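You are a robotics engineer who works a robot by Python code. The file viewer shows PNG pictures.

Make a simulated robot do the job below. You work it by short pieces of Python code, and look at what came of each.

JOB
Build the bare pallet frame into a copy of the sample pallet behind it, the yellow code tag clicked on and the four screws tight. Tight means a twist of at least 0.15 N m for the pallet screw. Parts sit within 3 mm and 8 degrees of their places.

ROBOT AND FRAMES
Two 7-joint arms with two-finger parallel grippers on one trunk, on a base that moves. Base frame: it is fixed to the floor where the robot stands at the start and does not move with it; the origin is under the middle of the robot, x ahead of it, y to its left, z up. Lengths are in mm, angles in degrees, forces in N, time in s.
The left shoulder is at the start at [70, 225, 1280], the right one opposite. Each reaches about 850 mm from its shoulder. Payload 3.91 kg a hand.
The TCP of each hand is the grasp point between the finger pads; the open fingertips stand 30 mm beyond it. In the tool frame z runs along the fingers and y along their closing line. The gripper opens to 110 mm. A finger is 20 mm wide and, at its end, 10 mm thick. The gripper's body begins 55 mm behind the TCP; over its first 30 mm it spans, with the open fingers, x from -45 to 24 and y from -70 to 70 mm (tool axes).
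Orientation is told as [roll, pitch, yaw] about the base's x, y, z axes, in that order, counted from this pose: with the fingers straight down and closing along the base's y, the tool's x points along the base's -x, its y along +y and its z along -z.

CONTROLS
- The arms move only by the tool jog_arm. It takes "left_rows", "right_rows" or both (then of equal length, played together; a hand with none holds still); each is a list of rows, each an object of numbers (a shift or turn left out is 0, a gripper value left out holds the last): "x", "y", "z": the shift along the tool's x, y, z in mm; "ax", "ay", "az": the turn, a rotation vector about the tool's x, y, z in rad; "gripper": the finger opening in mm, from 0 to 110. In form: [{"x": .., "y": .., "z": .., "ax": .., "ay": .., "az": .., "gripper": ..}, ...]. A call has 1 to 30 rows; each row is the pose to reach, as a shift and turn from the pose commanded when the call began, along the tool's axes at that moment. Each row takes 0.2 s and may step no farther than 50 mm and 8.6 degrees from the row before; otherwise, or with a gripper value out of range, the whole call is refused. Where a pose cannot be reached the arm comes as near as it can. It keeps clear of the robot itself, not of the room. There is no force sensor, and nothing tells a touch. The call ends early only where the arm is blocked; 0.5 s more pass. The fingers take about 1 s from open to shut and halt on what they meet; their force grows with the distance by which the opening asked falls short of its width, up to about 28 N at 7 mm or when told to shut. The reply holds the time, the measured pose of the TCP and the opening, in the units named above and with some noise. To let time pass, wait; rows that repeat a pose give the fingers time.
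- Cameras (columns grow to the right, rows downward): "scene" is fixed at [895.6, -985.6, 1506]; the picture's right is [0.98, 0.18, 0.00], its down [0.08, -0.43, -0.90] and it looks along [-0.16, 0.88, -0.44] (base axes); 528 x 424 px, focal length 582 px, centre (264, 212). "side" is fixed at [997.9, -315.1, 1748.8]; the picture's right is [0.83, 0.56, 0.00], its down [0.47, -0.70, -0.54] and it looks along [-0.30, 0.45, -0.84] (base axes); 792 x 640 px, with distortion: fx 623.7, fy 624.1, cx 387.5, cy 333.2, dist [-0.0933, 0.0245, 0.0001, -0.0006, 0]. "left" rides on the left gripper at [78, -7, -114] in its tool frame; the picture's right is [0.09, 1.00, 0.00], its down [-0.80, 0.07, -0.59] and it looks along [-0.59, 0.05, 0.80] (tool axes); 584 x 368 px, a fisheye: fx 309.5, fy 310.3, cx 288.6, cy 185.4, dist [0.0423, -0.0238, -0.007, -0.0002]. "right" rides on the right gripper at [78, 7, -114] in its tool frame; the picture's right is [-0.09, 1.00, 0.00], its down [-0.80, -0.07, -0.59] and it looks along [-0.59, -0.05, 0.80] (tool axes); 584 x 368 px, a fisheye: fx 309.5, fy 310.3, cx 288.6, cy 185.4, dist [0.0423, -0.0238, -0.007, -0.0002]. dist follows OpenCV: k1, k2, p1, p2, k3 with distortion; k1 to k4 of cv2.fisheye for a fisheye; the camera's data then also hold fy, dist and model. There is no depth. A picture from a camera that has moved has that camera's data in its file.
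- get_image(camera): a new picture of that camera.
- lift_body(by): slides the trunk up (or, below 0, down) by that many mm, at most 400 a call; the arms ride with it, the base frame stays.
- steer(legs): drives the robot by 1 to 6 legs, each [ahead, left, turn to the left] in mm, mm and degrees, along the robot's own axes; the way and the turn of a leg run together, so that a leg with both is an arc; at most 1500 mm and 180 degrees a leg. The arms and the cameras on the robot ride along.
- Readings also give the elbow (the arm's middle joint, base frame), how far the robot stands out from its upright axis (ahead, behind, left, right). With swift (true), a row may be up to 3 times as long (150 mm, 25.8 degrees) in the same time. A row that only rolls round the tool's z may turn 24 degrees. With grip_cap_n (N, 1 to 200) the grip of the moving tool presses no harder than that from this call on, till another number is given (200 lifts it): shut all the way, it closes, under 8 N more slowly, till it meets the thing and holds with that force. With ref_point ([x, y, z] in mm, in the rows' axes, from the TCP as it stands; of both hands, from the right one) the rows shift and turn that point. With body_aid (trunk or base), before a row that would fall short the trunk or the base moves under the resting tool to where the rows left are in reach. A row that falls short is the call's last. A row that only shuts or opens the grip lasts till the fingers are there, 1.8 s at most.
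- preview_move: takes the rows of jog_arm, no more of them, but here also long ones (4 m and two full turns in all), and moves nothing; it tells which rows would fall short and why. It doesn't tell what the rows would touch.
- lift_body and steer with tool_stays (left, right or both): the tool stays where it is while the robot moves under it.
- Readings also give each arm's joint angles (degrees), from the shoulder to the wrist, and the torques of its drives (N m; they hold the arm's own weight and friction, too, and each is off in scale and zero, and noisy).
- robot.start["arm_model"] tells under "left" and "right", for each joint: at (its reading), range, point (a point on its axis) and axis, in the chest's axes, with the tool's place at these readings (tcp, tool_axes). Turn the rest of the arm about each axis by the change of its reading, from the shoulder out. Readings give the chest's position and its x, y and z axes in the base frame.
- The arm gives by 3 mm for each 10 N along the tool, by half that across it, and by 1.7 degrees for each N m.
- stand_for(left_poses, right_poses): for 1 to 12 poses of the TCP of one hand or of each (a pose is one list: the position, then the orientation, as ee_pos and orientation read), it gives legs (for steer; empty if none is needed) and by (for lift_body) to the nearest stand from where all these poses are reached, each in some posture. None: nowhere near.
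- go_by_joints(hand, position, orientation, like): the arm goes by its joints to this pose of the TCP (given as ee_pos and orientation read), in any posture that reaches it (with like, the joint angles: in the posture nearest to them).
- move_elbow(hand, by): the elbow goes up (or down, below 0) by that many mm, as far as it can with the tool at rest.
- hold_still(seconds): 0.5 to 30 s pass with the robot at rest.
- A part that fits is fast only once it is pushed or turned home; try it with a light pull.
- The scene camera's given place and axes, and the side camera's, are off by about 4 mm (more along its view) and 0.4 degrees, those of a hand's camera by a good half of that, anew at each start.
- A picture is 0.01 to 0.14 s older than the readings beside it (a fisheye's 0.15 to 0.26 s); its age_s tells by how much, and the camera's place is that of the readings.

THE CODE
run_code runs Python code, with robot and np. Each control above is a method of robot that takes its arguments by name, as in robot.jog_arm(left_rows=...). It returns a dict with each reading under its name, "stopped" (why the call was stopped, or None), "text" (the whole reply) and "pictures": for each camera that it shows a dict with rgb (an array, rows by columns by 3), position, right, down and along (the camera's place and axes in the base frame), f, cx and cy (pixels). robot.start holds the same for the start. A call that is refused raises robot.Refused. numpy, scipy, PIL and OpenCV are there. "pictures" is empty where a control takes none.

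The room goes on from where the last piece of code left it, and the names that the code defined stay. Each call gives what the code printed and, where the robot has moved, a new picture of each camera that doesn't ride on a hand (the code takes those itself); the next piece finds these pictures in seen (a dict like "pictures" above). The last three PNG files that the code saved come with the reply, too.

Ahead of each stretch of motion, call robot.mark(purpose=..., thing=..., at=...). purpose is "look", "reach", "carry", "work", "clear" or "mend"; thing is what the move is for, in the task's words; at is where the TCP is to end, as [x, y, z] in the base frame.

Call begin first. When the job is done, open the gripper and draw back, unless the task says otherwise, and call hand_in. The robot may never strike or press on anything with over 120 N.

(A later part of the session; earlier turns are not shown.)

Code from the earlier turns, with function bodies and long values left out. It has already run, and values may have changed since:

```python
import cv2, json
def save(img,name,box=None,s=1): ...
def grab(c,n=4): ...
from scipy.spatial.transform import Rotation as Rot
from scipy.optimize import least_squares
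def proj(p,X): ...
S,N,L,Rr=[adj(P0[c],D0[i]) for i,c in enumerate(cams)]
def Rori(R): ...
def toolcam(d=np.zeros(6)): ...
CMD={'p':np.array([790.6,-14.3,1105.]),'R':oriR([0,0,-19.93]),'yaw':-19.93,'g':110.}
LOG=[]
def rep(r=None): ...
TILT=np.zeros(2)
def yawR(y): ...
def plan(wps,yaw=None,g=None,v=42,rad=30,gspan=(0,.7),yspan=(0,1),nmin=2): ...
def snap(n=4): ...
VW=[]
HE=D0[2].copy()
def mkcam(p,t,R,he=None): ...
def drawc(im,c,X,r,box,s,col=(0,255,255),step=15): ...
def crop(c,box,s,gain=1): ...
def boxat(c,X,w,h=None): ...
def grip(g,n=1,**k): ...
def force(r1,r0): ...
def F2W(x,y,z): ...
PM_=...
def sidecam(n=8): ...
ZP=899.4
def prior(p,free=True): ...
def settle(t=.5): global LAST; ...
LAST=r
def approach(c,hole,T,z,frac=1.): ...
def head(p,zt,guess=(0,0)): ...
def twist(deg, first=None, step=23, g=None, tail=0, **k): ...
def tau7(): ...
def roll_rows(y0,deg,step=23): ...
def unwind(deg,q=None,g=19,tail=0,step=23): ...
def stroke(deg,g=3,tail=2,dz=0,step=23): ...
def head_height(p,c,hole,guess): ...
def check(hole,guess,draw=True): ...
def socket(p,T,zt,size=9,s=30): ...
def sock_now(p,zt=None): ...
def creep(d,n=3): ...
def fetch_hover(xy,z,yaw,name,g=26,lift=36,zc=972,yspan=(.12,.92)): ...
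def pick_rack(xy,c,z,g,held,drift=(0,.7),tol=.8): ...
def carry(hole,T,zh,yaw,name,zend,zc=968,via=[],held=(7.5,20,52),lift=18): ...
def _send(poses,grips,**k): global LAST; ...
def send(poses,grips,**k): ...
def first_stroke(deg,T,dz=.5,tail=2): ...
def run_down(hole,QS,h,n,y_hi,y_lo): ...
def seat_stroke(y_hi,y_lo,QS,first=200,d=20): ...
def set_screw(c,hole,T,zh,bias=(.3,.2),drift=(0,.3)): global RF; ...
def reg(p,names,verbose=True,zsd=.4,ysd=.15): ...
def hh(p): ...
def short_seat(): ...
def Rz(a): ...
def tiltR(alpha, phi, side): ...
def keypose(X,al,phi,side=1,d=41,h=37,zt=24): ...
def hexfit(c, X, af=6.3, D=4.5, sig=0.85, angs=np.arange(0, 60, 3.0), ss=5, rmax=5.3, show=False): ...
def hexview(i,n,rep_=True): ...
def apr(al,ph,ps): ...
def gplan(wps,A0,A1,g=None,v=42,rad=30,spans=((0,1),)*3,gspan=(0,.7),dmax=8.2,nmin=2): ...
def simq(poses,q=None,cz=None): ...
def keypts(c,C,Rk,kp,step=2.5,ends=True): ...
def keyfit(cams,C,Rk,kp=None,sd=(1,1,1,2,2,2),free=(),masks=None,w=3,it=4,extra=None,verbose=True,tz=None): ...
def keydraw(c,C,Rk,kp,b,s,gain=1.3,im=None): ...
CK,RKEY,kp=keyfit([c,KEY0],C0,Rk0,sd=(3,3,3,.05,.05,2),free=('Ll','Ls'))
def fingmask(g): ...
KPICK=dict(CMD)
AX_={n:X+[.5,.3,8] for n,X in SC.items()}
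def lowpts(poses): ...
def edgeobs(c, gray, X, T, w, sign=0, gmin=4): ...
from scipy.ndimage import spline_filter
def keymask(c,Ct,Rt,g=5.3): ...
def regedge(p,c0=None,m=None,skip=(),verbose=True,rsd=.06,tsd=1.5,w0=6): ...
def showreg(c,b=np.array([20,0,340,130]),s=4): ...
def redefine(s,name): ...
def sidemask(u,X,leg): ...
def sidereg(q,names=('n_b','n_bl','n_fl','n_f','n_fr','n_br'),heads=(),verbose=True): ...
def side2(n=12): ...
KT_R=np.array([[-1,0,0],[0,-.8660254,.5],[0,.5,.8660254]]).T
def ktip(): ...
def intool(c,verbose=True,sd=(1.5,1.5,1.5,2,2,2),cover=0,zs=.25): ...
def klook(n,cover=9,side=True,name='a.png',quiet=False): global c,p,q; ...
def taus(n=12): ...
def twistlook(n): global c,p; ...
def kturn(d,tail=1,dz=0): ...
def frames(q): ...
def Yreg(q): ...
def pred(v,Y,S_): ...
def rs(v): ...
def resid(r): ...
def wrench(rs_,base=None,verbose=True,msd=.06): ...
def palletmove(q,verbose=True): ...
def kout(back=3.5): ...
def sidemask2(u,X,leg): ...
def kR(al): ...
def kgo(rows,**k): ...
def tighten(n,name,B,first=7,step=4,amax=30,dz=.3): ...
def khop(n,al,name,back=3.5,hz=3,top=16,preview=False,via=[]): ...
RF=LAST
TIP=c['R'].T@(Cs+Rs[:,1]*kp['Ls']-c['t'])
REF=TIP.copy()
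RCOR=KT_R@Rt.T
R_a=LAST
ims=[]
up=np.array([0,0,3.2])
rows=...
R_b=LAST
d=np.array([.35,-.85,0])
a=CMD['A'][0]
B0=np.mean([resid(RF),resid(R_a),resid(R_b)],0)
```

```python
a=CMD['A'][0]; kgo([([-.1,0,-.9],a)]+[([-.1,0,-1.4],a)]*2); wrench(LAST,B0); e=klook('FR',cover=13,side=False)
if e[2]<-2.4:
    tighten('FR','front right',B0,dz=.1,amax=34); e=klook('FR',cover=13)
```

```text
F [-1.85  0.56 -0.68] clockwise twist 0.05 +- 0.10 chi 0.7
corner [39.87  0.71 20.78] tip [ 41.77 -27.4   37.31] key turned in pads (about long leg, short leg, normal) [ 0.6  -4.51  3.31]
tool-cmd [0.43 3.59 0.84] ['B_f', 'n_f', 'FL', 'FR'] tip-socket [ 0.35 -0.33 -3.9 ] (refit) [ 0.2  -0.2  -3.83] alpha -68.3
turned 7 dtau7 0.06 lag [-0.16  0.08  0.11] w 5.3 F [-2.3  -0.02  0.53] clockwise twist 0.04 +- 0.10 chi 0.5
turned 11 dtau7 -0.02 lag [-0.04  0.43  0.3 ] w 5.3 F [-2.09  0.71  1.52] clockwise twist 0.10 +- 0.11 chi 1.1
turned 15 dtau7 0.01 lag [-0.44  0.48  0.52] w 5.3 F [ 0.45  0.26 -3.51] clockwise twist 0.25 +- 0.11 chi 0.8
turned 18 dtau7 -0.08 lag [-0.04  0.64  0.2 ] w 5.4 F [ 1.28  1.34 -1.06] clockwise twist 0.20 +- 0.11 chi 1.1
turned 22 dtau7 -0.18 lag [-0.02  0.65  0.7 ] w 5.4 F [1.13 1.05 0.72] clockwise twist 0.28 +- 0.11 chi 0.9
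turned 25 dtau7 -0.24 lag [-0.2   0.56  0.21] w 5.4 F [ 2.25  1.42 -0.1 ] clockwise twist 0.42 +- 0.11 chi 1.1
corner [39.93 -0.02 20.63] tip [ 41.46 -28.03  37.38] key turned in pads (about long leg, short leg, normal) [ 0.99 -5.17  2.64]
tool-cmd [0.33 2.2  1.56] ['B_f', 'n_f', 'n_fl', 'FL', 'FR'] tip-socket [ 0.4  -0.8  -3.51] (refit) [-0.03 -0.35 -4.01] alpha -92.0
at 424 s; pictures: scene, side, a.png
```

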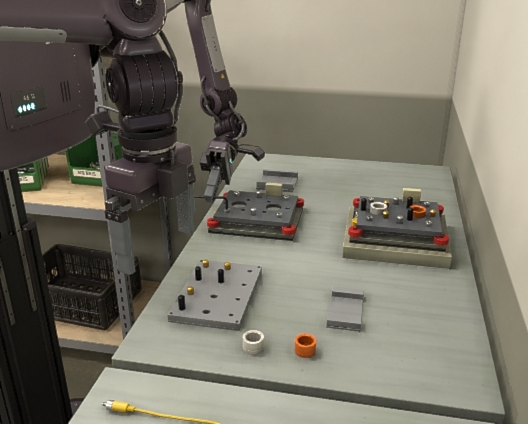

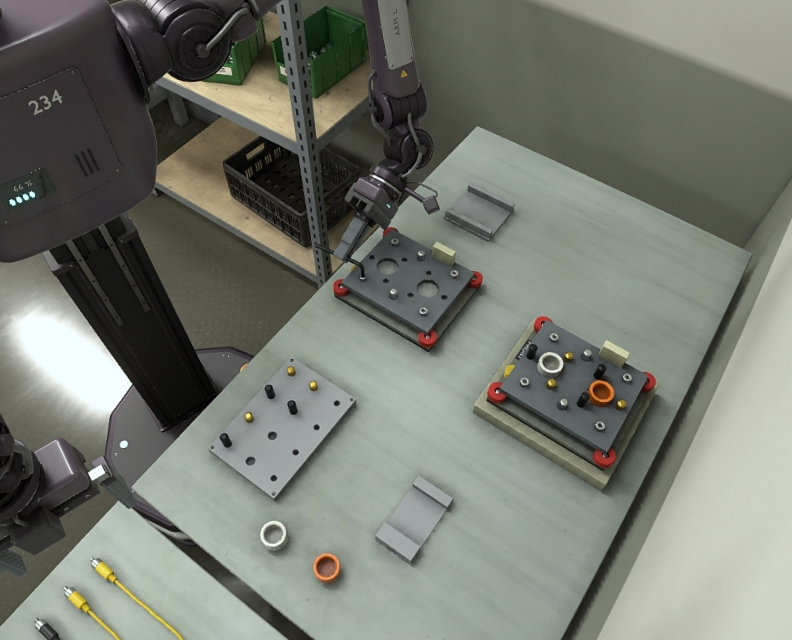

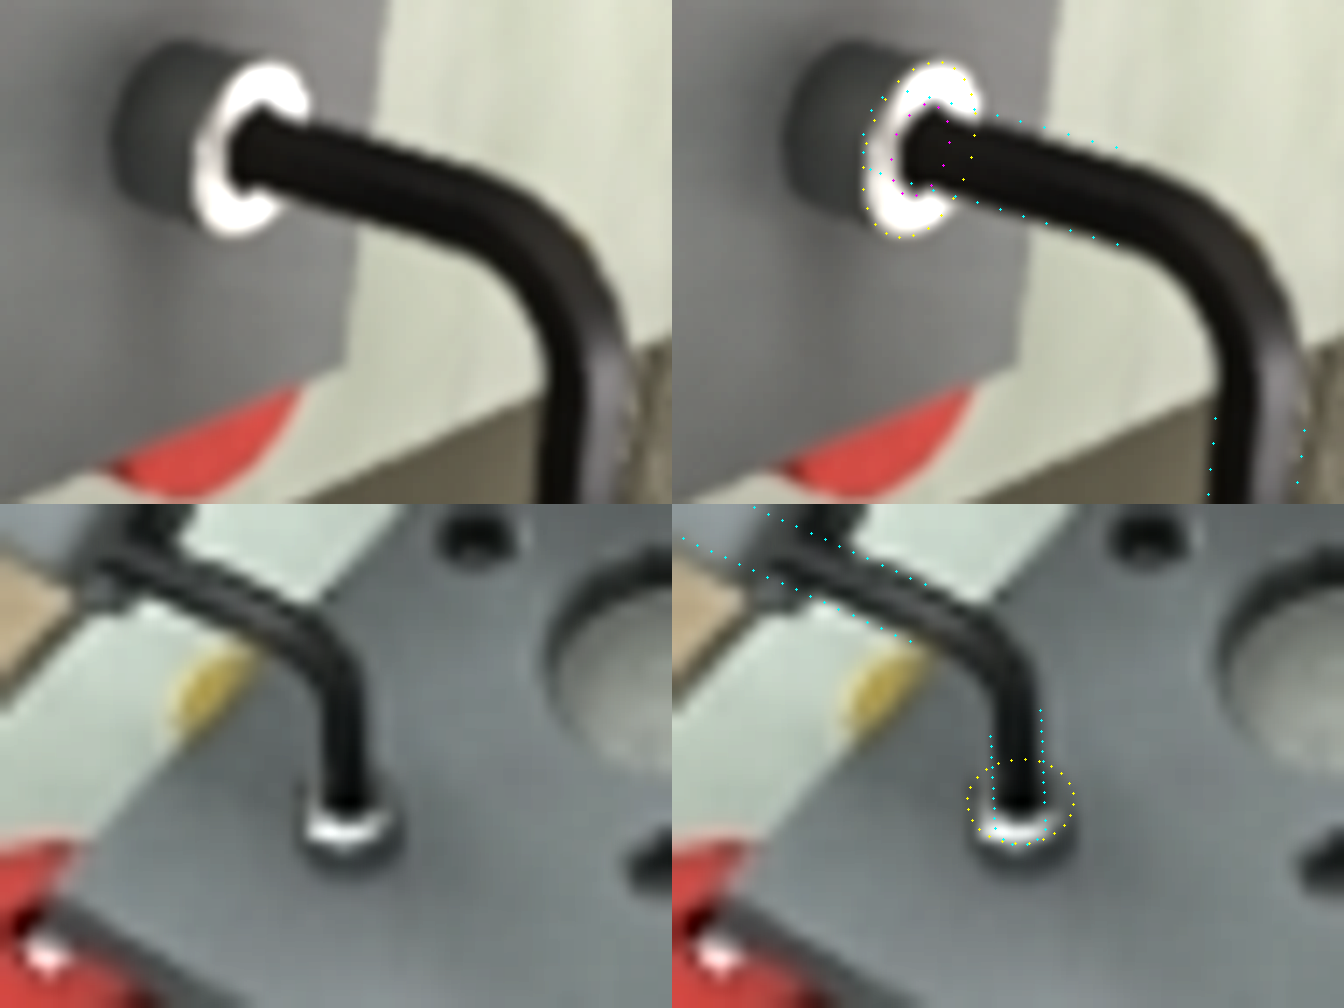

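```python
Rt=KT_R@Rot.from_rotvec(np.radians([.8,-5.2,3.4])).as_matrix(); RCOR_old=RCOR.copy(); RC2=KT_R@Rt.T; Ct=np.array([40.0,.62,20.3])
sv=dict(CMD); t0=ktip(); first=[(t0+np.array(d)-kR(a)@REF,kR(a)) for d,a in kout(3.5)]
AE=(-3.04,30,-270); RE=apr(*AE)@RC2; print(np.abs(RE@Rt-RKEY).max()); PE=CK-RE@Ct; OFK=np.array([-.7,1.0,2.2]); print(PE,KPICK['p'])
CMD['p']=first[-1][0]; CMD['R']=first[-1][1]@RC2.T
ps,_=gplan([CMD['p']+[8,-5,40],[700,90,1010],PE-OFK+[-6,0,48],PE-OFK+[0,0,10]],(CMD['A'][0]+3.5,60,-90),AE,rad=45,spans=((.08,.9),(.1,.8),(.08,.92)),dmax=8.4); CMD.update(sv)
poses=first+[(t,R@RC2) for t,R in ps]; print(len(poses)); simq(poses); print(send(poses[:30],[0]*len(poses[:30]),preview=True)['text']); lowpts(poses)
```

```text
0.0003572279344220213
[852.61 -82.07 899.57] [853.8  -79.77 897.13]
29
0 [553. 220. 948.] [  3. 108. -80. 112.  18.  50. -50.] 0.1
4 [554. 219. 960.] [  4. 111. -81. 114.  20.  50. -48.] 0.1
8 [599. 180. 999.] [  6. 118. -74. 125.  19.  36. -56.] 0.0
12 [ 662.  124. 1006.] [  5. 116. -56. 134.   6.   5. -73.] 0.0
16 [ 722.   64. 1000.] [  1.  84. -22. 130. -40. -27. -89.] 0.0
20 [775.   2. 977.] [  30.   48.  -36.  111.  -77.  -55. -104.] 0.0
24 [828. -60. 953.] [  50.   31.  -56.   86.  -81.  -61. -120.] 0.0
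28 [853. -83. 907.] [  53.   27.  -65.   74.  -63.  -59. -139.] 0.1
every row is in reach
0 1 [593. 202. 903.]; 1 1 [593. 202. 903.]; 2 1 [593. 202. 906.]; 3 1 [593. 202. 910.]; 4 1 [594. 202. 916.]; 5 1 [597. 200. 931.]; 6 1 [609. 191. 947.]; 7 1 [630. 179. 958.]; 8 1 [650. 167. 966.]; 9 0 [573. 145. 965.]; 10 0 [592. 135. 961.]; 11 0 [612. 126. 958.]; 12 0 [632. 117. 955.]; 13 0 [652. 109. 954.]; 14 0 [671. 101. 952.]; 15 0 [689.  92. 949.]; 16 0 [707.  83. 946.]; 17 0 [723.  74. 942.]; 18 0 [739.  64. 939.]; 19 0 [755.  54. 936.]; 20 0 [771.  43. 934.]; 21 0 [787.  31. 933.]; 22 0 [803.  19. 931.]; 23 3 [818. -46. 927.]; 24 3 [831. -59. 921.]; 25 3 [845. -71. 912.]; 26 3 [854. -80. 896.]; 27 3 [857. -80. 880.]; 28 3 [858. -80. 875.];
at 424 s; pictures: scene, side
```

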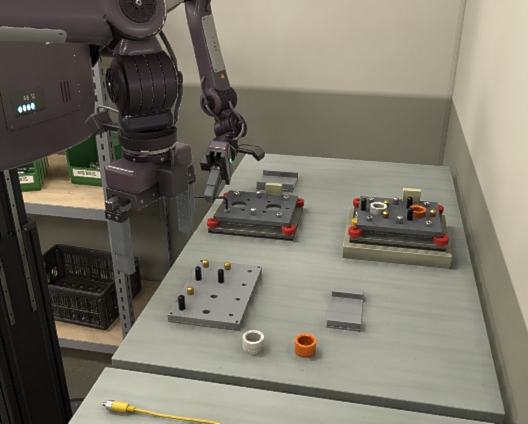

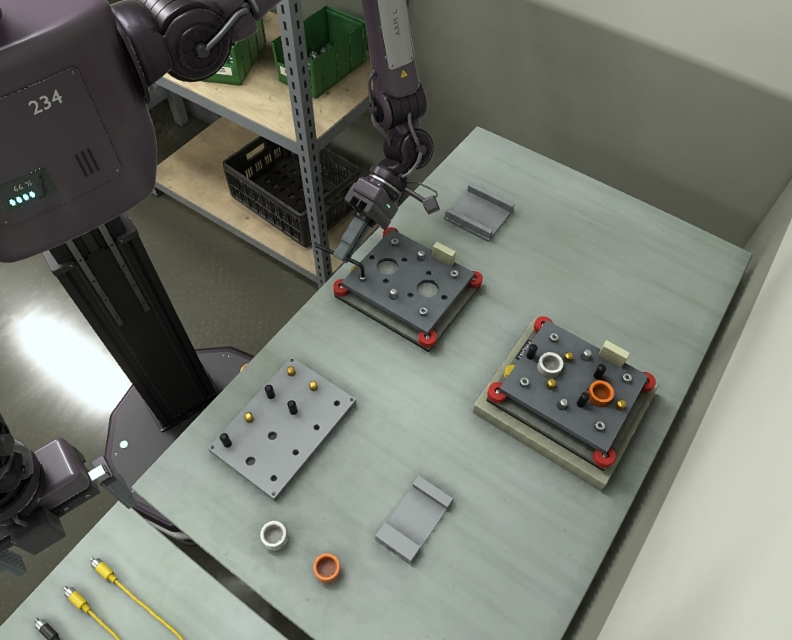

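```python
robot.mark(purpose='carry',thing='hex key back to its rest',at=PE.tolist())
poses=poses+poses[-1:]; send(poses,[0]*len(poses)); CMD['A']=AE; rep(); settle(.5); RF=LAST
p=snap(8); c=prior(p,False); Cq,Rq,tq=intool(c,cover=0,sd=(1.5,1.5,1.5,1,3,3),zs=.6); q=sidecam(10)
Cs,Rs,_=keyfit([c,q],c['t']+c['R']@Cq,c['R']@Rq,kp,sd=(2,2,2,1,3,3),masks=[fingmask(5.3),lambda u,X,leg: leg==0 and 24<X[0]<75],w=2)
print('key - home',Cs-CK,'turn',np.degrees(Rot.from_matrix(Rs@RKEY.T).as_rotvec()),'hand only',c['t']+c['R']@Cq-CK,np.degrees(Rot.from_matrix(c['R']@Rq@RKEY.T).as_rotvec()))
save(keydraw(c,Cs,Rs,kp,np.array([205,15,345,200]),5),'a.png'); b=boxat(q,[872,-80,879],80); save(keydraw(q,Cs,Rs,kp,b,10,1.1),'b.png')
```

```text
t 430.6 cmd [853.31 -83.07 907.37] -97 meas [853.1, -81.4, 909.5] [-30.8, -5.2, 90.5] w 5.3 
  q [59.2, 28.5, -73.6, 75.7, -65.9, -54.6, -131.0] tau [17.8, 0.81, 8.18, 4.05, 0.7, -0.57, -0.13] chest [227.4, -41.1, 1311.0]
corner [40.11  0.59 20.25] tip [ 42.12 -27.6   36.65] key turned in pads (about long leg, short leg, normal) [ 0.37 -5.24  3.52]
key: shift [-0.55 -0.72 -1.36  0.02 -0.65  0.29] {} bias [-0.57 -0.24] n [(16, 22, 6), (29, 22, 12)] mad 0.17
key - home [ 0.52  0.36 11.41] turn [-0.73 -0.23 -0.43] hand only [ 1.27  0.88 10.06] [-0.07 -0.29 -0.14]
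at 431 s; pictures: scene, side, a.png, b.png
```

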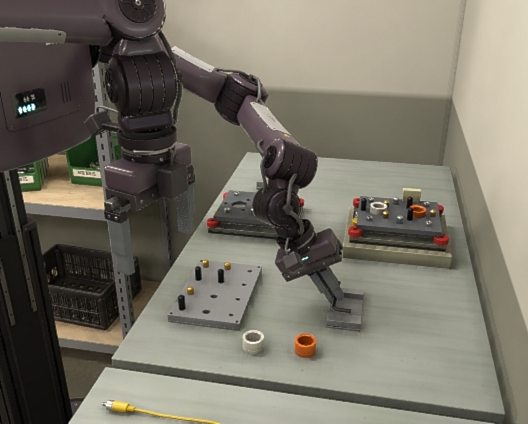

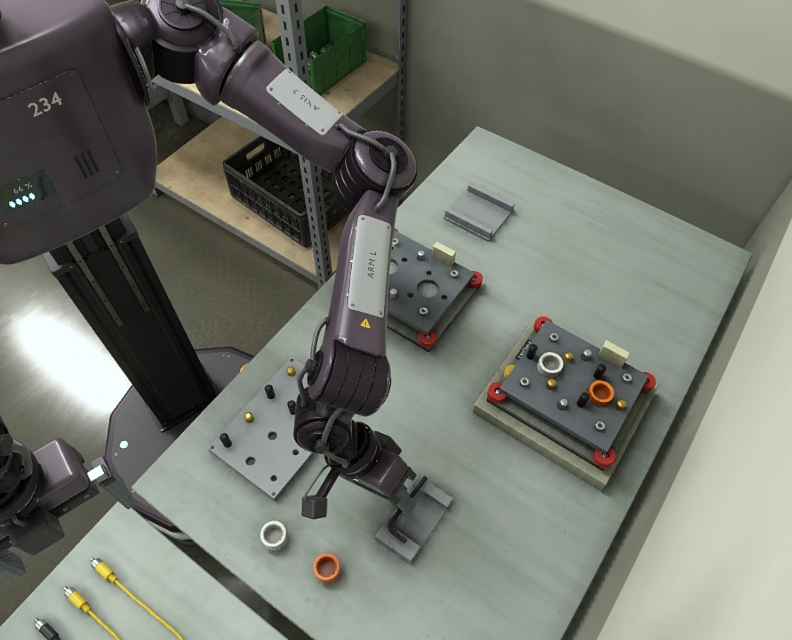

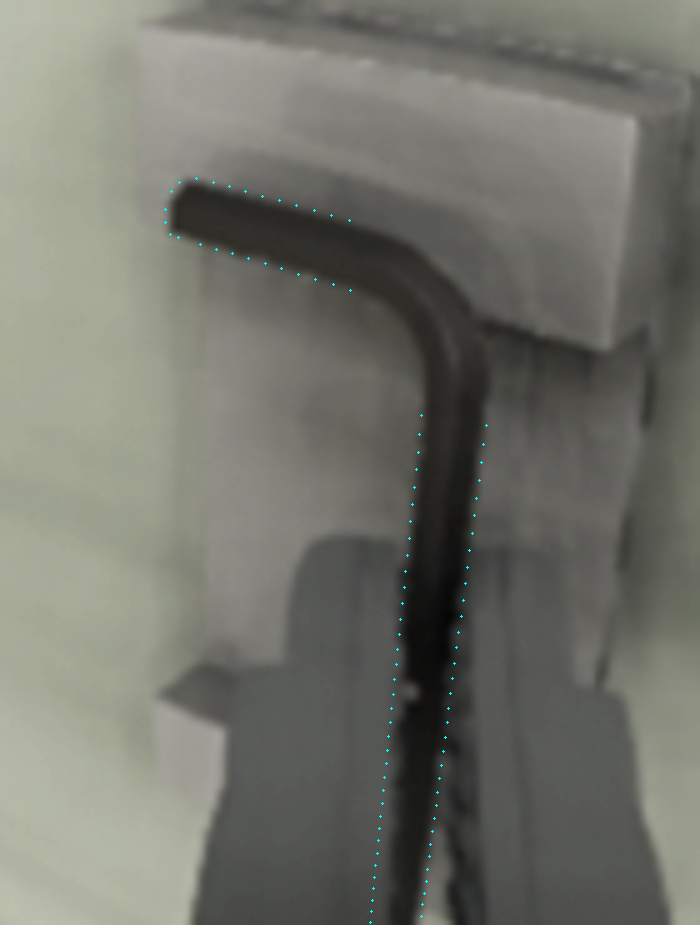

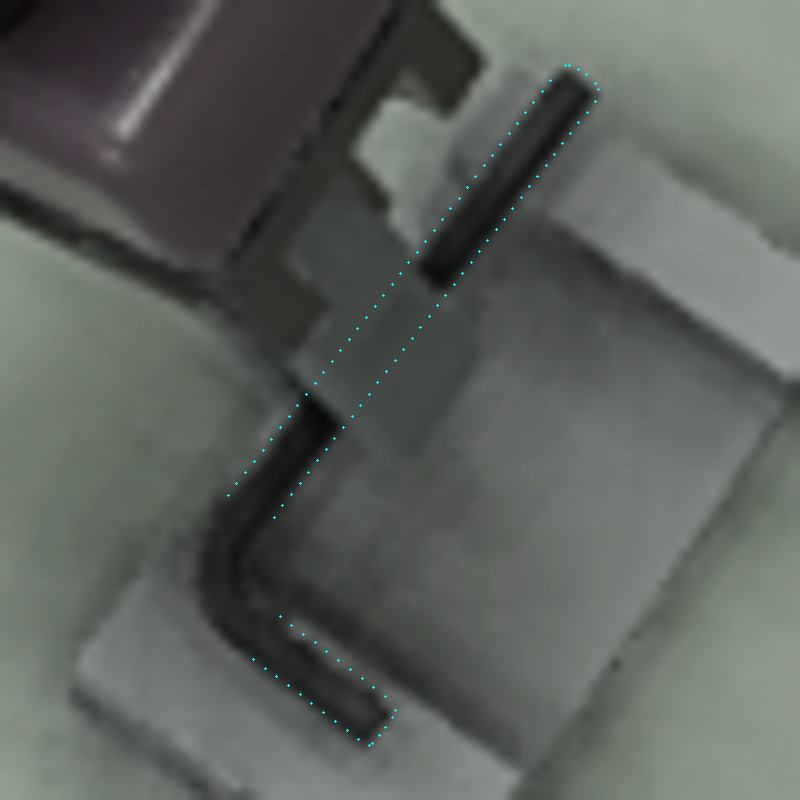

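```python
q0=CMD['p'].copy(); R_=CMD['R']; d=np.array([-.4,-.3,0])
send([(q0+d+[0,0,-z],R_) for z in(3,7,9.5,10.5,10.5)],[0]*5); rep(); print(force(LAST,RF))
robot.mark(purpose='clear',thing='hex key',at=(CMD['p']-R_@[0,0,30]).tolist())
grip(14); rep()
p=snap(6); c=prior(p,False); C2,R2,_=keyfit([c],CK,RKEY,kp,sd=(3,3,.3,.2,.2,2),masks=[fingmask(14)]); print(C2-CK,c['R'].T@(C2+R2[:,0]*41-c['t']))
save(keydraw(c,C2,R2,kp,np.array([205,15,345,200]),5),'a.png')
print(PM_); print(LAST['right_ee_pos'],LAST['right_orientation'],LAST['right_elbow'])
```

```text
t 432.2 cmd [852.91 -83.37 896.87] -97 meas [852.3, -84.1, 899.7] [-30.9, -5.3, 90.4] w 5.3 
  q [58.9, 28.2, -74.8, 74.8, -63.7, -54.5, -132.1] tau [17.31, 0.38, 7.19, 3.01, 0.54, -0.39, -0.09] chest [226.9, -41.2, 1311.1]
(array([ 1.48, -0.66, -3.84]), array([0.06, 0.14, 0.06]))
t 433.5 cmd [852.91 -83.37 896.87] -97 meas [851.5, -81.2, 898.2] [-30.9, -5.2, 90.4] w 14.3 
  q [58.8, 28.3, -75.0, 74.9, -63.3, -54.4, -132.3] tau [18.19, 0.42, 8.33, 3.63, 0.51, -0.54, -0.11] chest [227.4, -41.1, 1311.0]
key: shift [ 0.17 -0.26  0.04 -0.04  0.05  0.7 ] {} bias [-0.41] n [(56, 20, 6)] mad 0.14
[-0.25  0.18 -0.04] [-0.04 -0.64 24.15]
{'s_fr': (-62, -48, 4.8), 's_fl': (-62, 48, 4.8), 's_br': (62, -48, 4.8), 's_bl': (62, 48, 4.8), 'd_r': (2, -48, 6.6), 'd_l': (-6, 48, 6.6), 'B_f': (-44, 0, 18.6), 'B_b': (40, 0, 18.6), 'n_f': (-77, 0, 5.2), 'n_b': (73, 0, 5.2), 'n_fr': (-27.5, -28.58, 5.2), 'n_fl': (-27.5, 28.58, 5.2), 'n_br': (23.5, -28.58, 5.2), 'n_bl': (23.5, 28.58, 5.2)}
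[641.2, -359.0, 1152.6] [0.0, 0.1, -20.0] [379.1, -492.4, 1432.6]
at 434 s; pictures: scene, side, a.png
```

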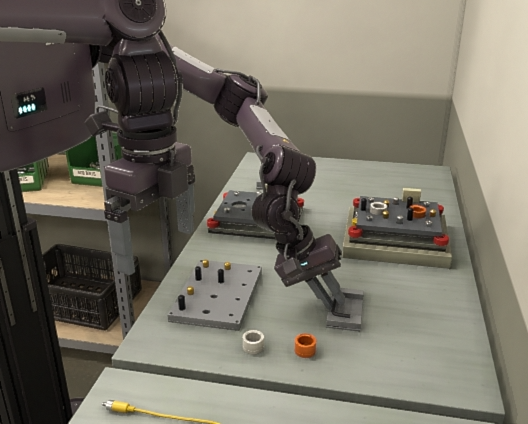

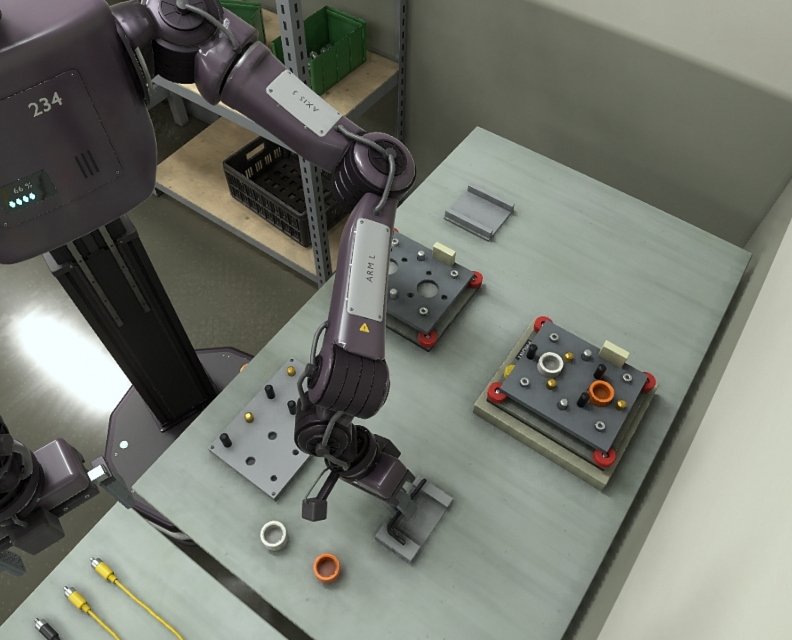

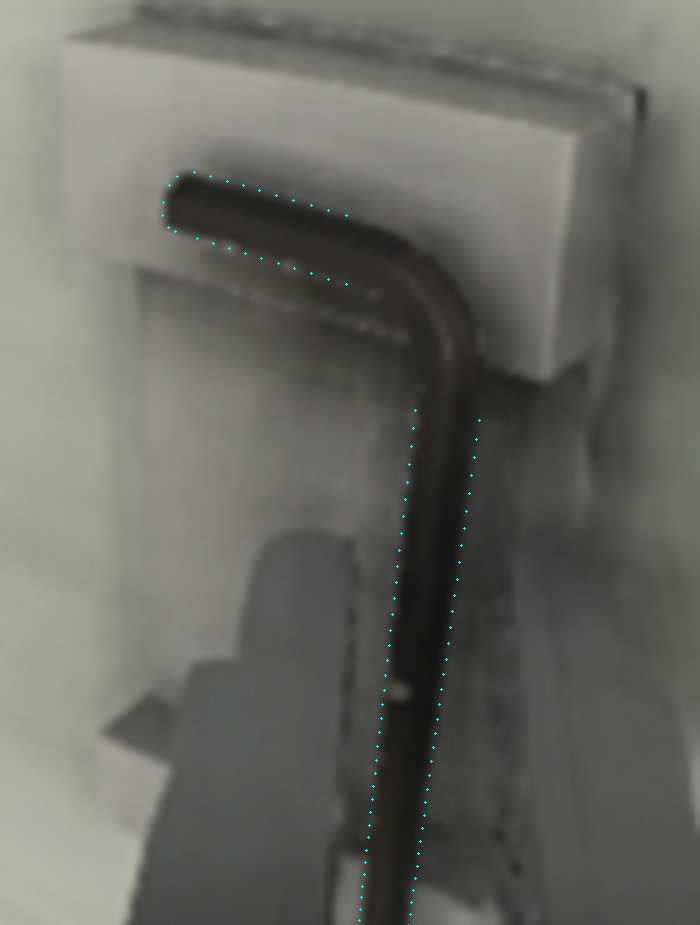

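```python
q=sidecam(10); sc=grab('scene',10); n_=dict(N); n_['rgb']=sc['rgb']
def bushfit(cams,X,ro=18,ri=12.5,H=24):
    # top rim's outer and inner edge
    X=np.array(X,float)
    for it,w in enumerate((3,2,1.5)):
        ob=[]
        for ic,c in enumerate(cams):
            gray=spline_filter(c['rgb'].astype(float).max(2),3); az=np.degrees(np.arctan2(*(X-c['position'])[[1,0]]))
            for k,(r_,aa,dz) in enumerate(((ro,az+np.arange(-85,86,6.),0),(ro,az+180+np.arange(-85,86,6.),-H),(ri,az+180+np.arange(-60,61,8.),0))):
                a=np.radians(aa); e=np.stack([np.cos(a),np.sin(a),0*a],1); o=edgeobs(c,gray,X+r_*e+[0,0,dz],np.cross([0,0,1],e),w)
                if o: P_,n,u,wt=[np.array(t) for t in zip(*o)]; ob.append((c,k,(P_-X-[0,0,dz])/r_,n,u,wt))
        def res(v): return np.concatenate([((proj(c,v[:3]+e*(v[4] if k==2 else v[3])-[0,0,v[5]*(k==1)])-u)*n).sum(1)*wt/.3 for c,k,e,n,u,wt in ob]+[[(v[2]-v[5]-860)/1.5]])
        v=least_squares(res,np.r_[X,ro,ri,H],loss='soft_l1').x; X=v[:3]; ro,ri,H=v[3:]
    return X,ro,ri,H
BU={}
for nm,X in(('white',[738,-216,883]),('orange',[826,-210,883])):
    BU[nm]=bushfit([q,n_],X); print(nm,BU[nm])
ims=[]
for nm in BU:
    X,ro,ri,H=BU[nm]
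    for cc in(q,n_):
        b=boxat(cc,X-[0,0,10],44); im=crop(cc,b,8); drawc(im,cc,X,ro,b,8); drawc(im,cc,X,ri,b,8); drawc(im,cc,X-[0,0,H],ro,b,8,(255,0,255)); ims.append(im)
save(np.hstack(ims),'a.png')
b=boxat(q,[985,210,935],150,130); save(crop(q,b,7,1.1),'b.png')
```

```text
white (array([ 737.2 , -215.03,  882.73]), np.float64(17.812812731674573), np.float64(13.806036971327556), np.float64(22.08283938071203))
orange (array([ 824.67, -209.14,  881.13]), np.float64(13.36557752250982), np.float64(12.97855097827354), np.float64(24.828967530194923))
at 434 s; pictures: a.png, b.png
```

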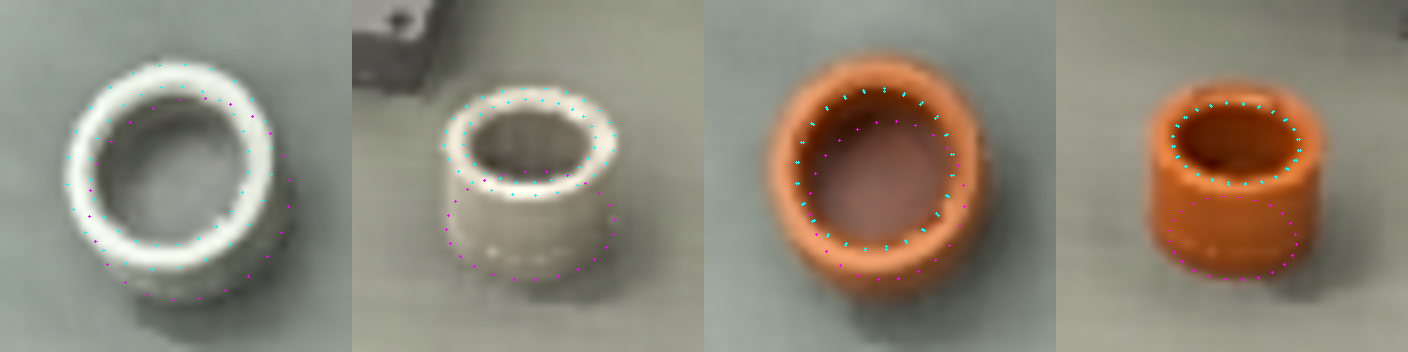

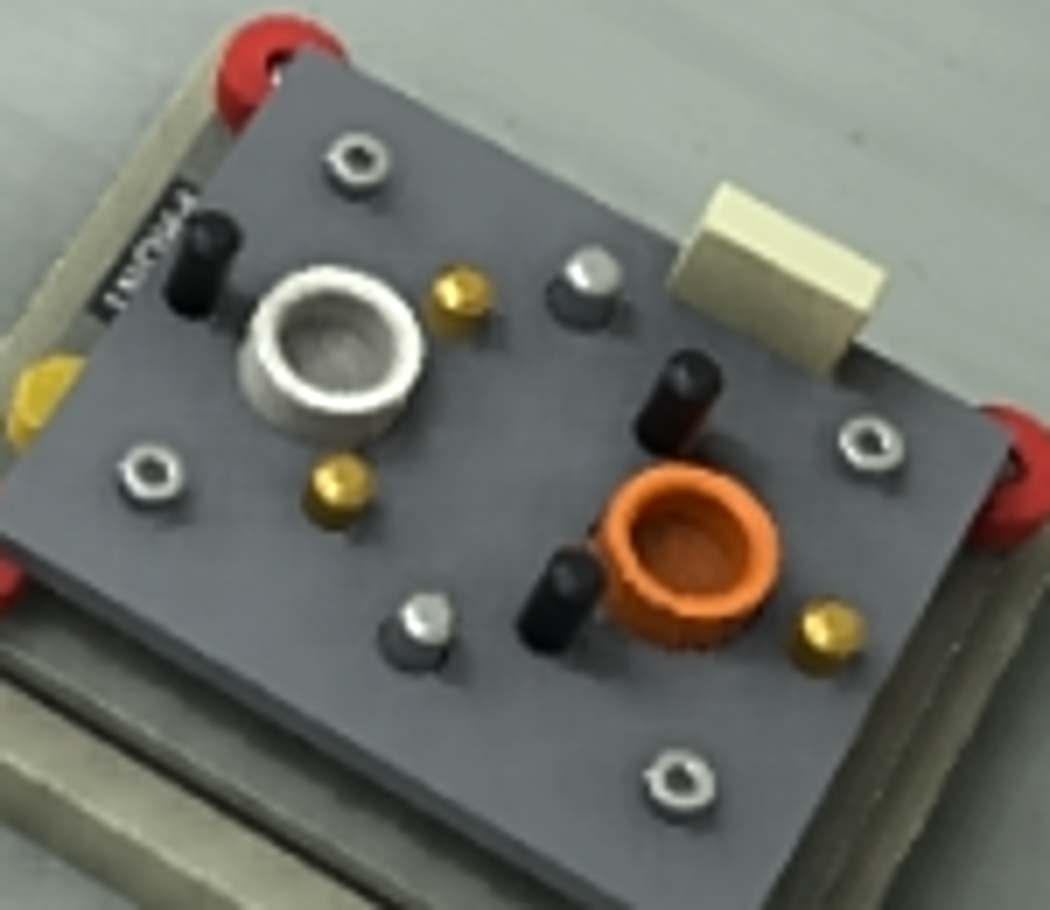

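```python
OB=np.array([824.7,-209.1,883.]); OFB=np.array([-.5,0,2.1]); YB=-205
poses,gs=gplan([CMD['p']-CMD['R']@[0,0,42],[826,-165,950],OB+[0,0,54]-OFB,OB+[0,0,41]-OFB],CMD['A'],(0,0,YB),g=50,rad=25,v=36,spans=((.2,.9),)*3,gspan=(.3,.8))
# keep the tilt trim of the upright poses
k=np.linspace(0,1,len(poses)); poses=[(t,Rot.from_rotvec(np.radians([TILT[0],TILT[1],0])*s).as_matrix()@R) for (t,R),s in zip(poses,k)]
print(len(poses)); simq(poses+[(OB+[0,0,19]-OFB,yawR(YB))]); print(send(poses+[(OB+[0,0,17]-OFB,yawR(YB))],gs+gs[-1:],preview=True)['text']); lowpts(poses)
```

```text
15
0 [851. -84. 900.] [  59.   28.  -75.   74.  -63.  -54. -133.] 0.1
4 [ 831. -103.  936.] [  58.   24.  -66.   75.  -78.  -54. -116.] 0.0
8 [ 827. -155.  947.] [ 69.  12. -71.  54. -83. -37. -87.] 0.0
12 [ 825. -205.  934.] [ 75. -11. -50.   3. -74. -42. -92.] 0.2
15 [ 825. -209.  900.] [  71.  -11.  -39.    3.  -63.  -52. -104.] 0.1
every row is in reach
0 3 [855. -81. 867.]; 1 3 [850. -82. 876.]; 2 3 [844. -84. 887.]; 3 3 [837. -91. 897.]; 4 3 [ 832. -104.  903.]; 5 3 [ 829. -118.  907.]; 6 0 [819. -81. 909.]; 7 0 [810. -97. 910.]; 8 0 [ 802. -114.  912.]; 9 0 [ 795. -132.  912.]; 10 0 [ 788. -150.  911.]; 11 1 [ 877. -190.  905.]; 12 1 [ 875. -198.  897.]; 13 1 [ 875. -202.  888.]; 14 1 [ 875. -202.  885.];
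at 434 s; pictures: scene, side
```

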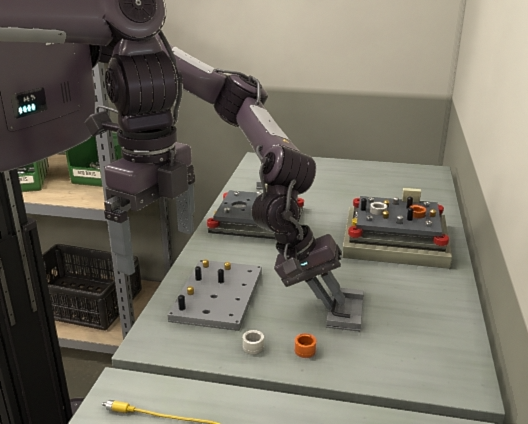

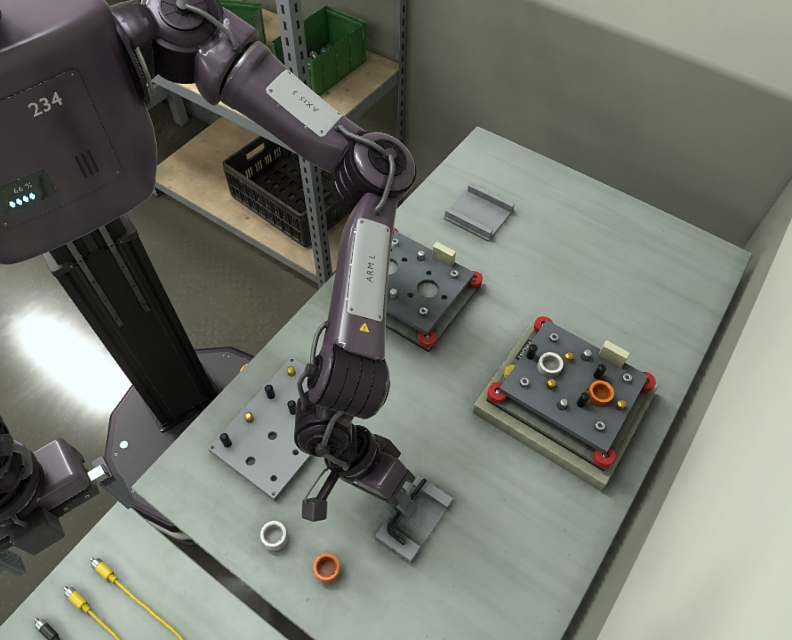

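```python
robot.mark(purpose='reach',thing='orange bush',at=(OB+[0,0,19]).tolist())
send(poses+poses[-1:]*2,gs+gs[-1:]*2); CMD['yaw']=YB; CMD.pop('A'); rep()
p=snap(6); c=prior(p,False); print(c['t']-CMD['p'],Rori(c['R']))
def ringfit(c,X,ro=18,ri=13,H=23,chan=None,m=None,zsd=.01,rsd=1,base=True,w0=5):
    X=np.array(X,float); z0=X[2]; g=c['rgb'].astype(float); gray=spline_filter(g.mean(2) if chan is None else g@np.array(chan,float),3); r0=(ro,ri)
    for it,w in enumerate((w0,3,2,1.5)):
        ob=[]; az=np.degrees(np.arctan2(*(X-c['position'])[[1,0]]))
        for k,(r_,aa,dz,sn) in enumerate(((ro,az+np.arange(-84,86,4.),0,-1),(ro,az+180+np.arange(-84,86,4.),-H,-1),(ri,az+180+np.arange(-70,71,5.),0,0))):
            if k==1 and not base: continue
            a=np.radians(aa); e=np.stack([np.cos(a),np.sin(a),0*a],1); P_=X+r_*e+[0,0,dz]
            if m is not None: u=proj(c,P_).astype(int); ok=m[u[:,1].clip(0,367),u[:,0].clip(0,583)]==0; P_,e=P_[ok],e[ok]
            o=edgeobs(c,gray,P_,np.cross([0,0,1],e),w) if len(P_) else []
            if len(o)>3: P_,n,u,wt=[np.array(t) for t in zip(*o)]; ob.append((k,(P_-X-[0,0,dz])/r_,n,u,wt))
        def res(v): return np.concatenate([((proj(c,v[:3]+e*(v[4] if k==2 else v[3])-[0,0,v[5]*(k==1)])-u)*n).sum(1)*wt/.3 for k,e,n,u,wt in ob]+[[(v[2]-z0)/zsd,(v[3]-r0[0])/rsd,(v[4]-r0[1])/rsd,(v[5]-23)/2]])
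        s=least_squares(res,np.r_[X,ro,ri,H],loss='soft_l1'); v=s.x; X=v[:3]; ro,ri,H=v[3:]
    print('ring',X,'ro %.2f ri %.2f H %.1f'%(ro,ri,H),[(o[0],len(o[1])) for o in ob],'mad %.2f'%(np.median(np.abs(s.fun))*.3)); return X,ro,ri,H
ORC=(1,0,-1)
m=keymask(c,None,None,g=50); X,ro,ri,H=ringfit(c,OB,chan=ORC,m=m,zsd=1.5)
def ringview(c,X,ro,ri,H,name='a.png',hole=None):
    b=boxat(c,X-[0,0,10],150,130); im=crop(c,b,6,1.2); drawc(im,c,X,ro,b,6,step=10); drawc(im,c,X,ri,b,6,step=10); drawc(im,c,X-[0,0,H],ro,b,6,(255,0,255),10)
    if hole is not None: drawc(im,c,hole,18.6,b,6,(255,255,0),8)
    save(im,name)
ringview(c,X,ro,ri,H); print('in tool',c['R'].T@(X-c['t']))
```

```text
t 437.3 cmd [ 825.2 -209.1  921.9] -205 meas [826.7, -210.9, 923.1] [-0.4, 0.0, 155.2] w 50.5 
  q [73.7, -10.7, -47.2, 5.5, -72.4, -45.8, -92.8] tau [21.52, -0.72, 1.23, 6.26, 0.13, -0.03, -0.12] chest [227.0, -42.3, 1310.8]
[ 1.38 -2.18  1.75] [ -0.38  -0.01 155.14]
ring [ 824.17 -208.72  882.91] ro 17.80 ri 13.25 H 21.7 [(0, 43), (1, 43), (2, 29)] mad 0.12
in tool [-3.26 -1.03 40.75]
at 437 s; pictures: scene, side, a.png
```

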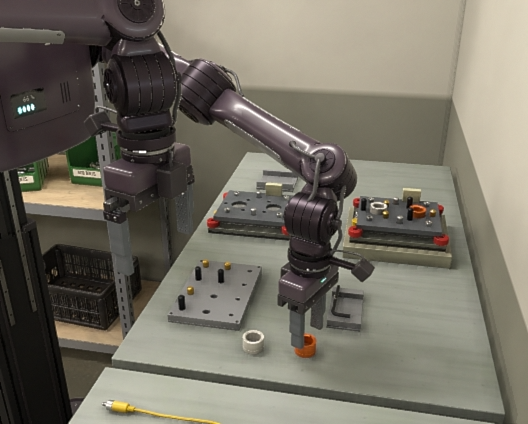

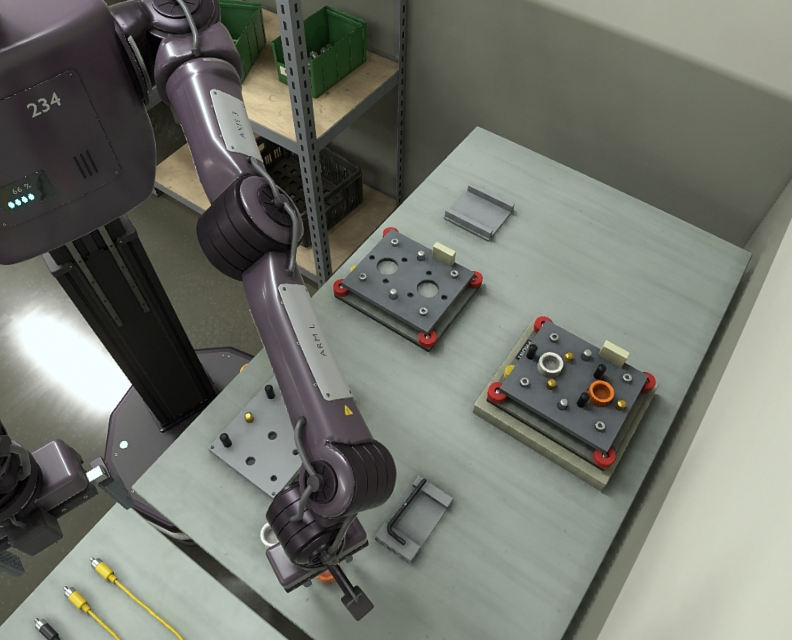

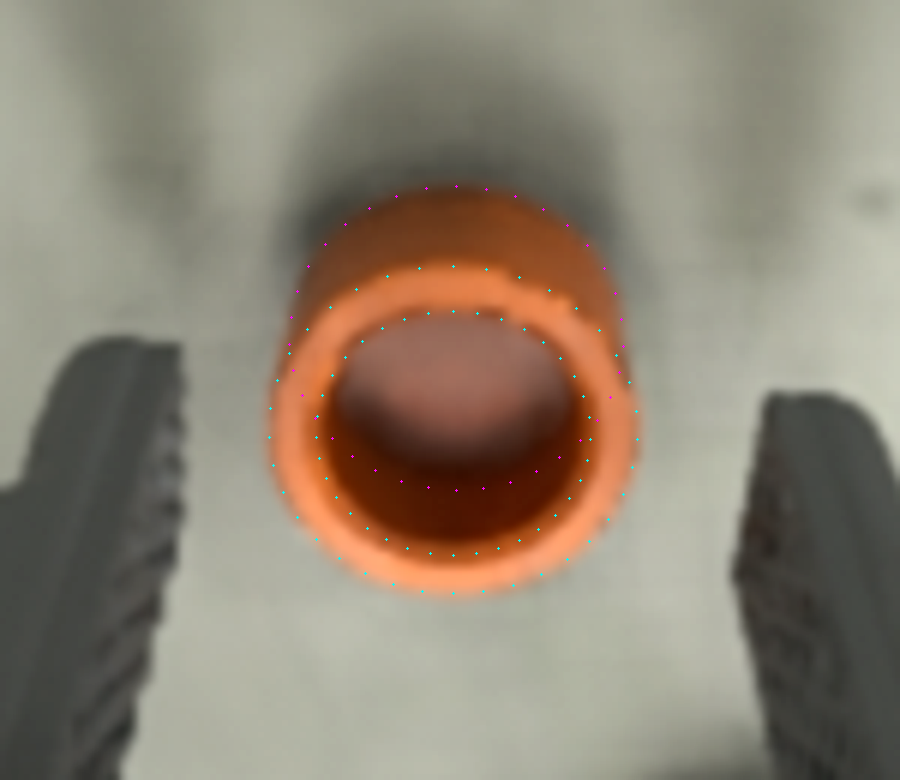

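```python
d=np.r_[(X-c['t'])[:2]*.8,902.3-c['t'][2]]; print(d)
poses,gs,_=plan([CMD['p']+np.r_[d[:2],-7],CMD['p']+d],v=10,rad=3); send(poses+poses[-1:]*2,gs+gs[-1:]*2); rep()
p=snap(5); c=prior(p,False); X,ro,ri,H=ringfit(c,X,ro,ri,H,chan=ORC,m=keymask(c,None,None,g=50),zsd=.7); T=c['R'].T@(X-c['t']); print('in tool',T)
dd=c['R']@np.r_[T[0]*(abs(T[0])>.8),(T[1]+.15)*(abs(T[1]+.15)>.8),0]; q_=CMD['p']+dd*.85
if np.linalg.norm(dd)>0: send([(q_,CMD['R'])]*2,[CMD['g'],26])
else: grip(26)
rep(); p=snap(6); c=prior(p,False); X,ro,ri,H=ringfit(c,X,ro,ri,H,chan=ORC,m=keymask(c,None,None,g=36),zsd=.7); T=c['R'].T@(X-c['t']); print('in tool',T); ringview(c,X,ro,ri,H)
```

```text
[ -1.93   2.05 -21.35]
t 439.3 cmd [ 823.27 -207.05  900.55] -205 meas [822.3, -206.9, 901.8] [-0.4, 0.0, 155.2] w 50.5 
  q [67.9, -7.4, -42.8, 13.3, -71.2, -51.6, -93.2] tau [21.2, -0.87, 2.01, 6.81, 0.1, -0.14, -0.11] chest [227.1, -42.0, 1310.7]
ring [ 823.56 -208.36  882.89] ro 17.66 ri 13.37 H 21.5 [(0, 43), (1, 43), (2, 26)] mad 0.14
in tool [ 2.06  1.32 18.86]
t 440.1 cmd [ 824.33 -208.92  900.54] -205 meas [824.2, -207.6, 903.1] [-0.4, -0.1, 155.2] w 34.6 
  q [67.6, -7.7, -39.2, 12.9, -69.6, -54.9, -95.9] tau [21.26, -1.02, 1.54, 7.14, 0.17, 0.01, -0.11] chest [227.7, -42.9, 1309.3]
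ring [ 824.4  -207.28  882.88] ro 18.02 ri 13.43 H 21.0 [(0, 31), (1, 40), (2, 27)] mad 0.17
in tool [ 0.85 -0.05 20.35]
at 440 s; pictures: scene, side, a.png
```

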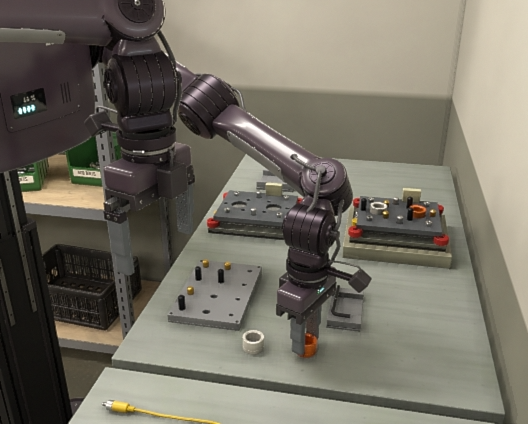

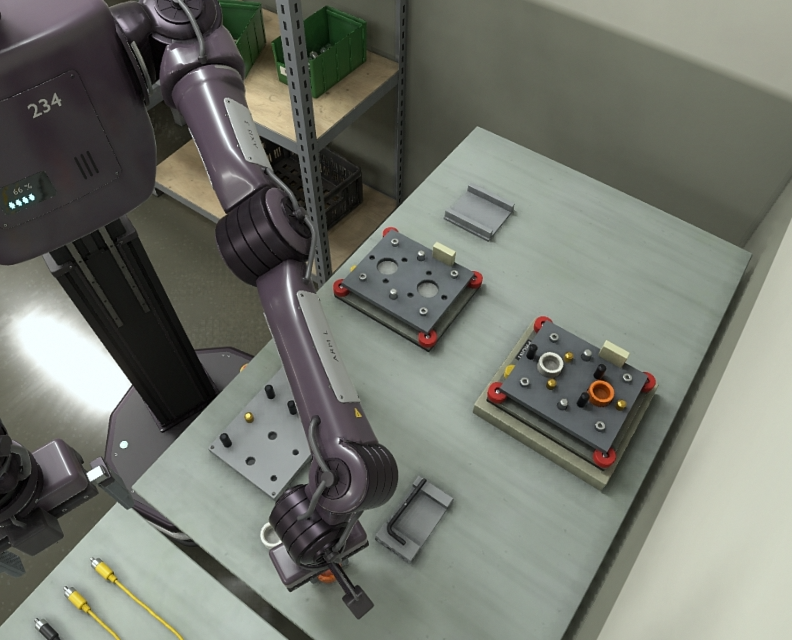

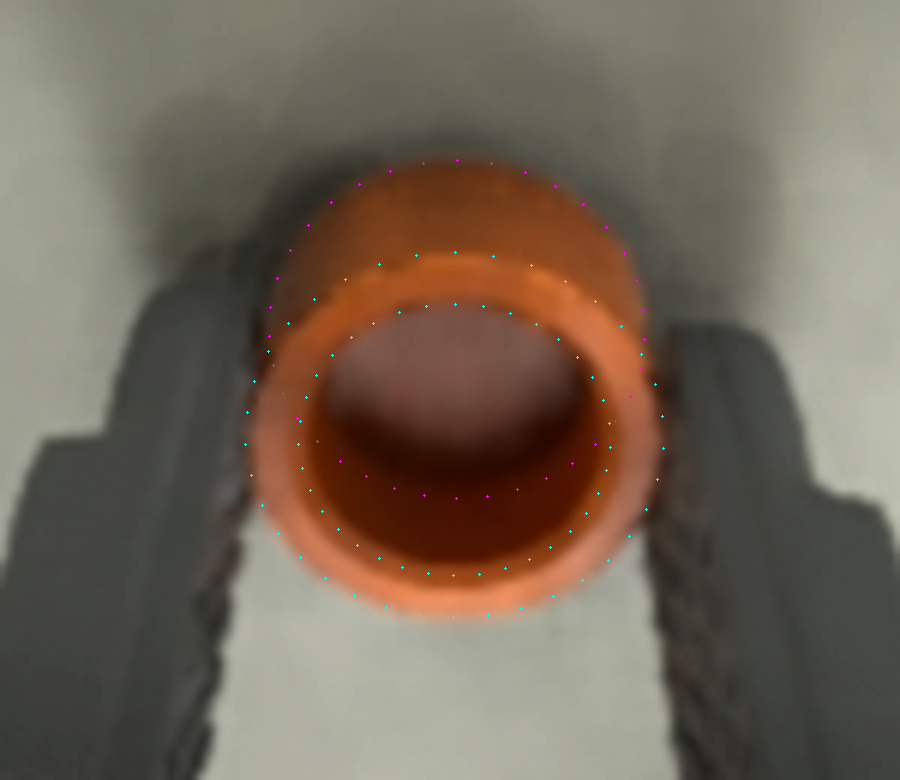

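```python
TB=T.copy(); HB=F2W(40,0,ZP); OFP=np.array([.5,2.6,1.9]); YB2=-185
def bushcarry(hole,T,yaw,name,zh=947.5,via=[]):
    tg=np.r_[hole[:2]-(yawR(yaw)@np.r_[T[:2],0])[:2],zh]-OFP
    robot.mark(purpose='carry',thing=name,at=[tg[0],tg[1],933.])
    poses,gs,y1=plan([CMD['p']+[-2,3,25]]+via+[np.r_[tg[0],tg[1]-70,976],np.r_[tg[:2],974],tg],yaw,rad=22,v=42,yspan=(.06,.9))
    send(poses+poses[-1:]*2,gs+gs[-1:]*2); CMD['yaw']=y1; rep()
bushcarry(HB,TB,YB2,'orange bush',via=[[795,-150,965]]); RF=LAST
def bushmask(c,T,g=36):
    m=keymask(c,None,None,g=g); a=np.radians(np.arange(0,360,15)); tc=toolcam(HE)
    cv2.fillConvexPoly(m,cv2.convexHull(proj(tc,[[T[0]+20*np.cos(t),T[1]+20*np.sin(t),z] for t in a for z in(T[2]-1,T[2]+25)]).astype(np.int32)),1); return m
def bushlook(hole,T,chan,skip=(),ro=17.9,ri=13.35):
    global p,c,q
    p=snap(8); c0=prior(p,False); c0=mkcam(p,(c0['t']+[.4,1.5,-.2]+CMD['p']+OFP)/2,c0['R']); c=regedge(p,c0,m=bushmask(c0,T),w0=4.5,skip=skip)
    X,ro,ri,H=ringfit(c,c['t']+c['R']@T,ro,ri,21.3,chan=chan,m=keymask(c,None,None,g=36),zsd=.01,w0=3); print('in tool',c['R'].T@(X-c['t']),'top - hole',X-hole,Rori(c['R']))
    ringview(c,X,ro,ri,H,hole=hole); q=side2(); b=boxat(q,hole+[0,0,15],60); im=crop(q,b,12,1.2); drawc(im,q,X,ro,b,12); drawc(im,q,X-[0,0,H],ro,b,12,(255,0,255)); drawc(im,q,hole,18.6,b,12,(255,255,0)); save(im,'b.png'); return X
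X=bushlook(HB,TB,ORC)
```

```text
t 445.3 cmd [694.5  249.18 945.6 ] -185 meas [692.3, 249.1, 948.1] [-0.1, 0.1, 174.8] w 34.6 
  q [100.0, 90.4, -119.0, 112.0, -72.1, -7.3, -54.6] tau [6.87, -1.72, 8.28, 0.4, 0.21, 0.05, -0.16] chest [227.6, -39.5, 1310.2]
reg: tool [694.64 250.62 948.19] -cmd [0.15 1.45 2.59] corr [ 0.47 -0.78  0.32 -0.01  0.01  0.07] sd [0.08 0.07 0.16] [('B_b', 9, -0.54, 0.21), ('n_b', 24, -0.22, 0.43), ('BL', 36, 0.06, 0.11), ('BR', 36, 0.35, 0.11)]
ring [695.8  250.46 927.84] ro 18.07 ri 13.19 H 21.2 [(0, 30), (1, 39), (2, 29)] mad 0.23
in tool [ 1.13  0.08 20.36] top - hole [-0.05 -1.28 28.44] [ -0.07   0.11 174.91]
at 445 s; pictures: scene, side, a.png, b.png
```

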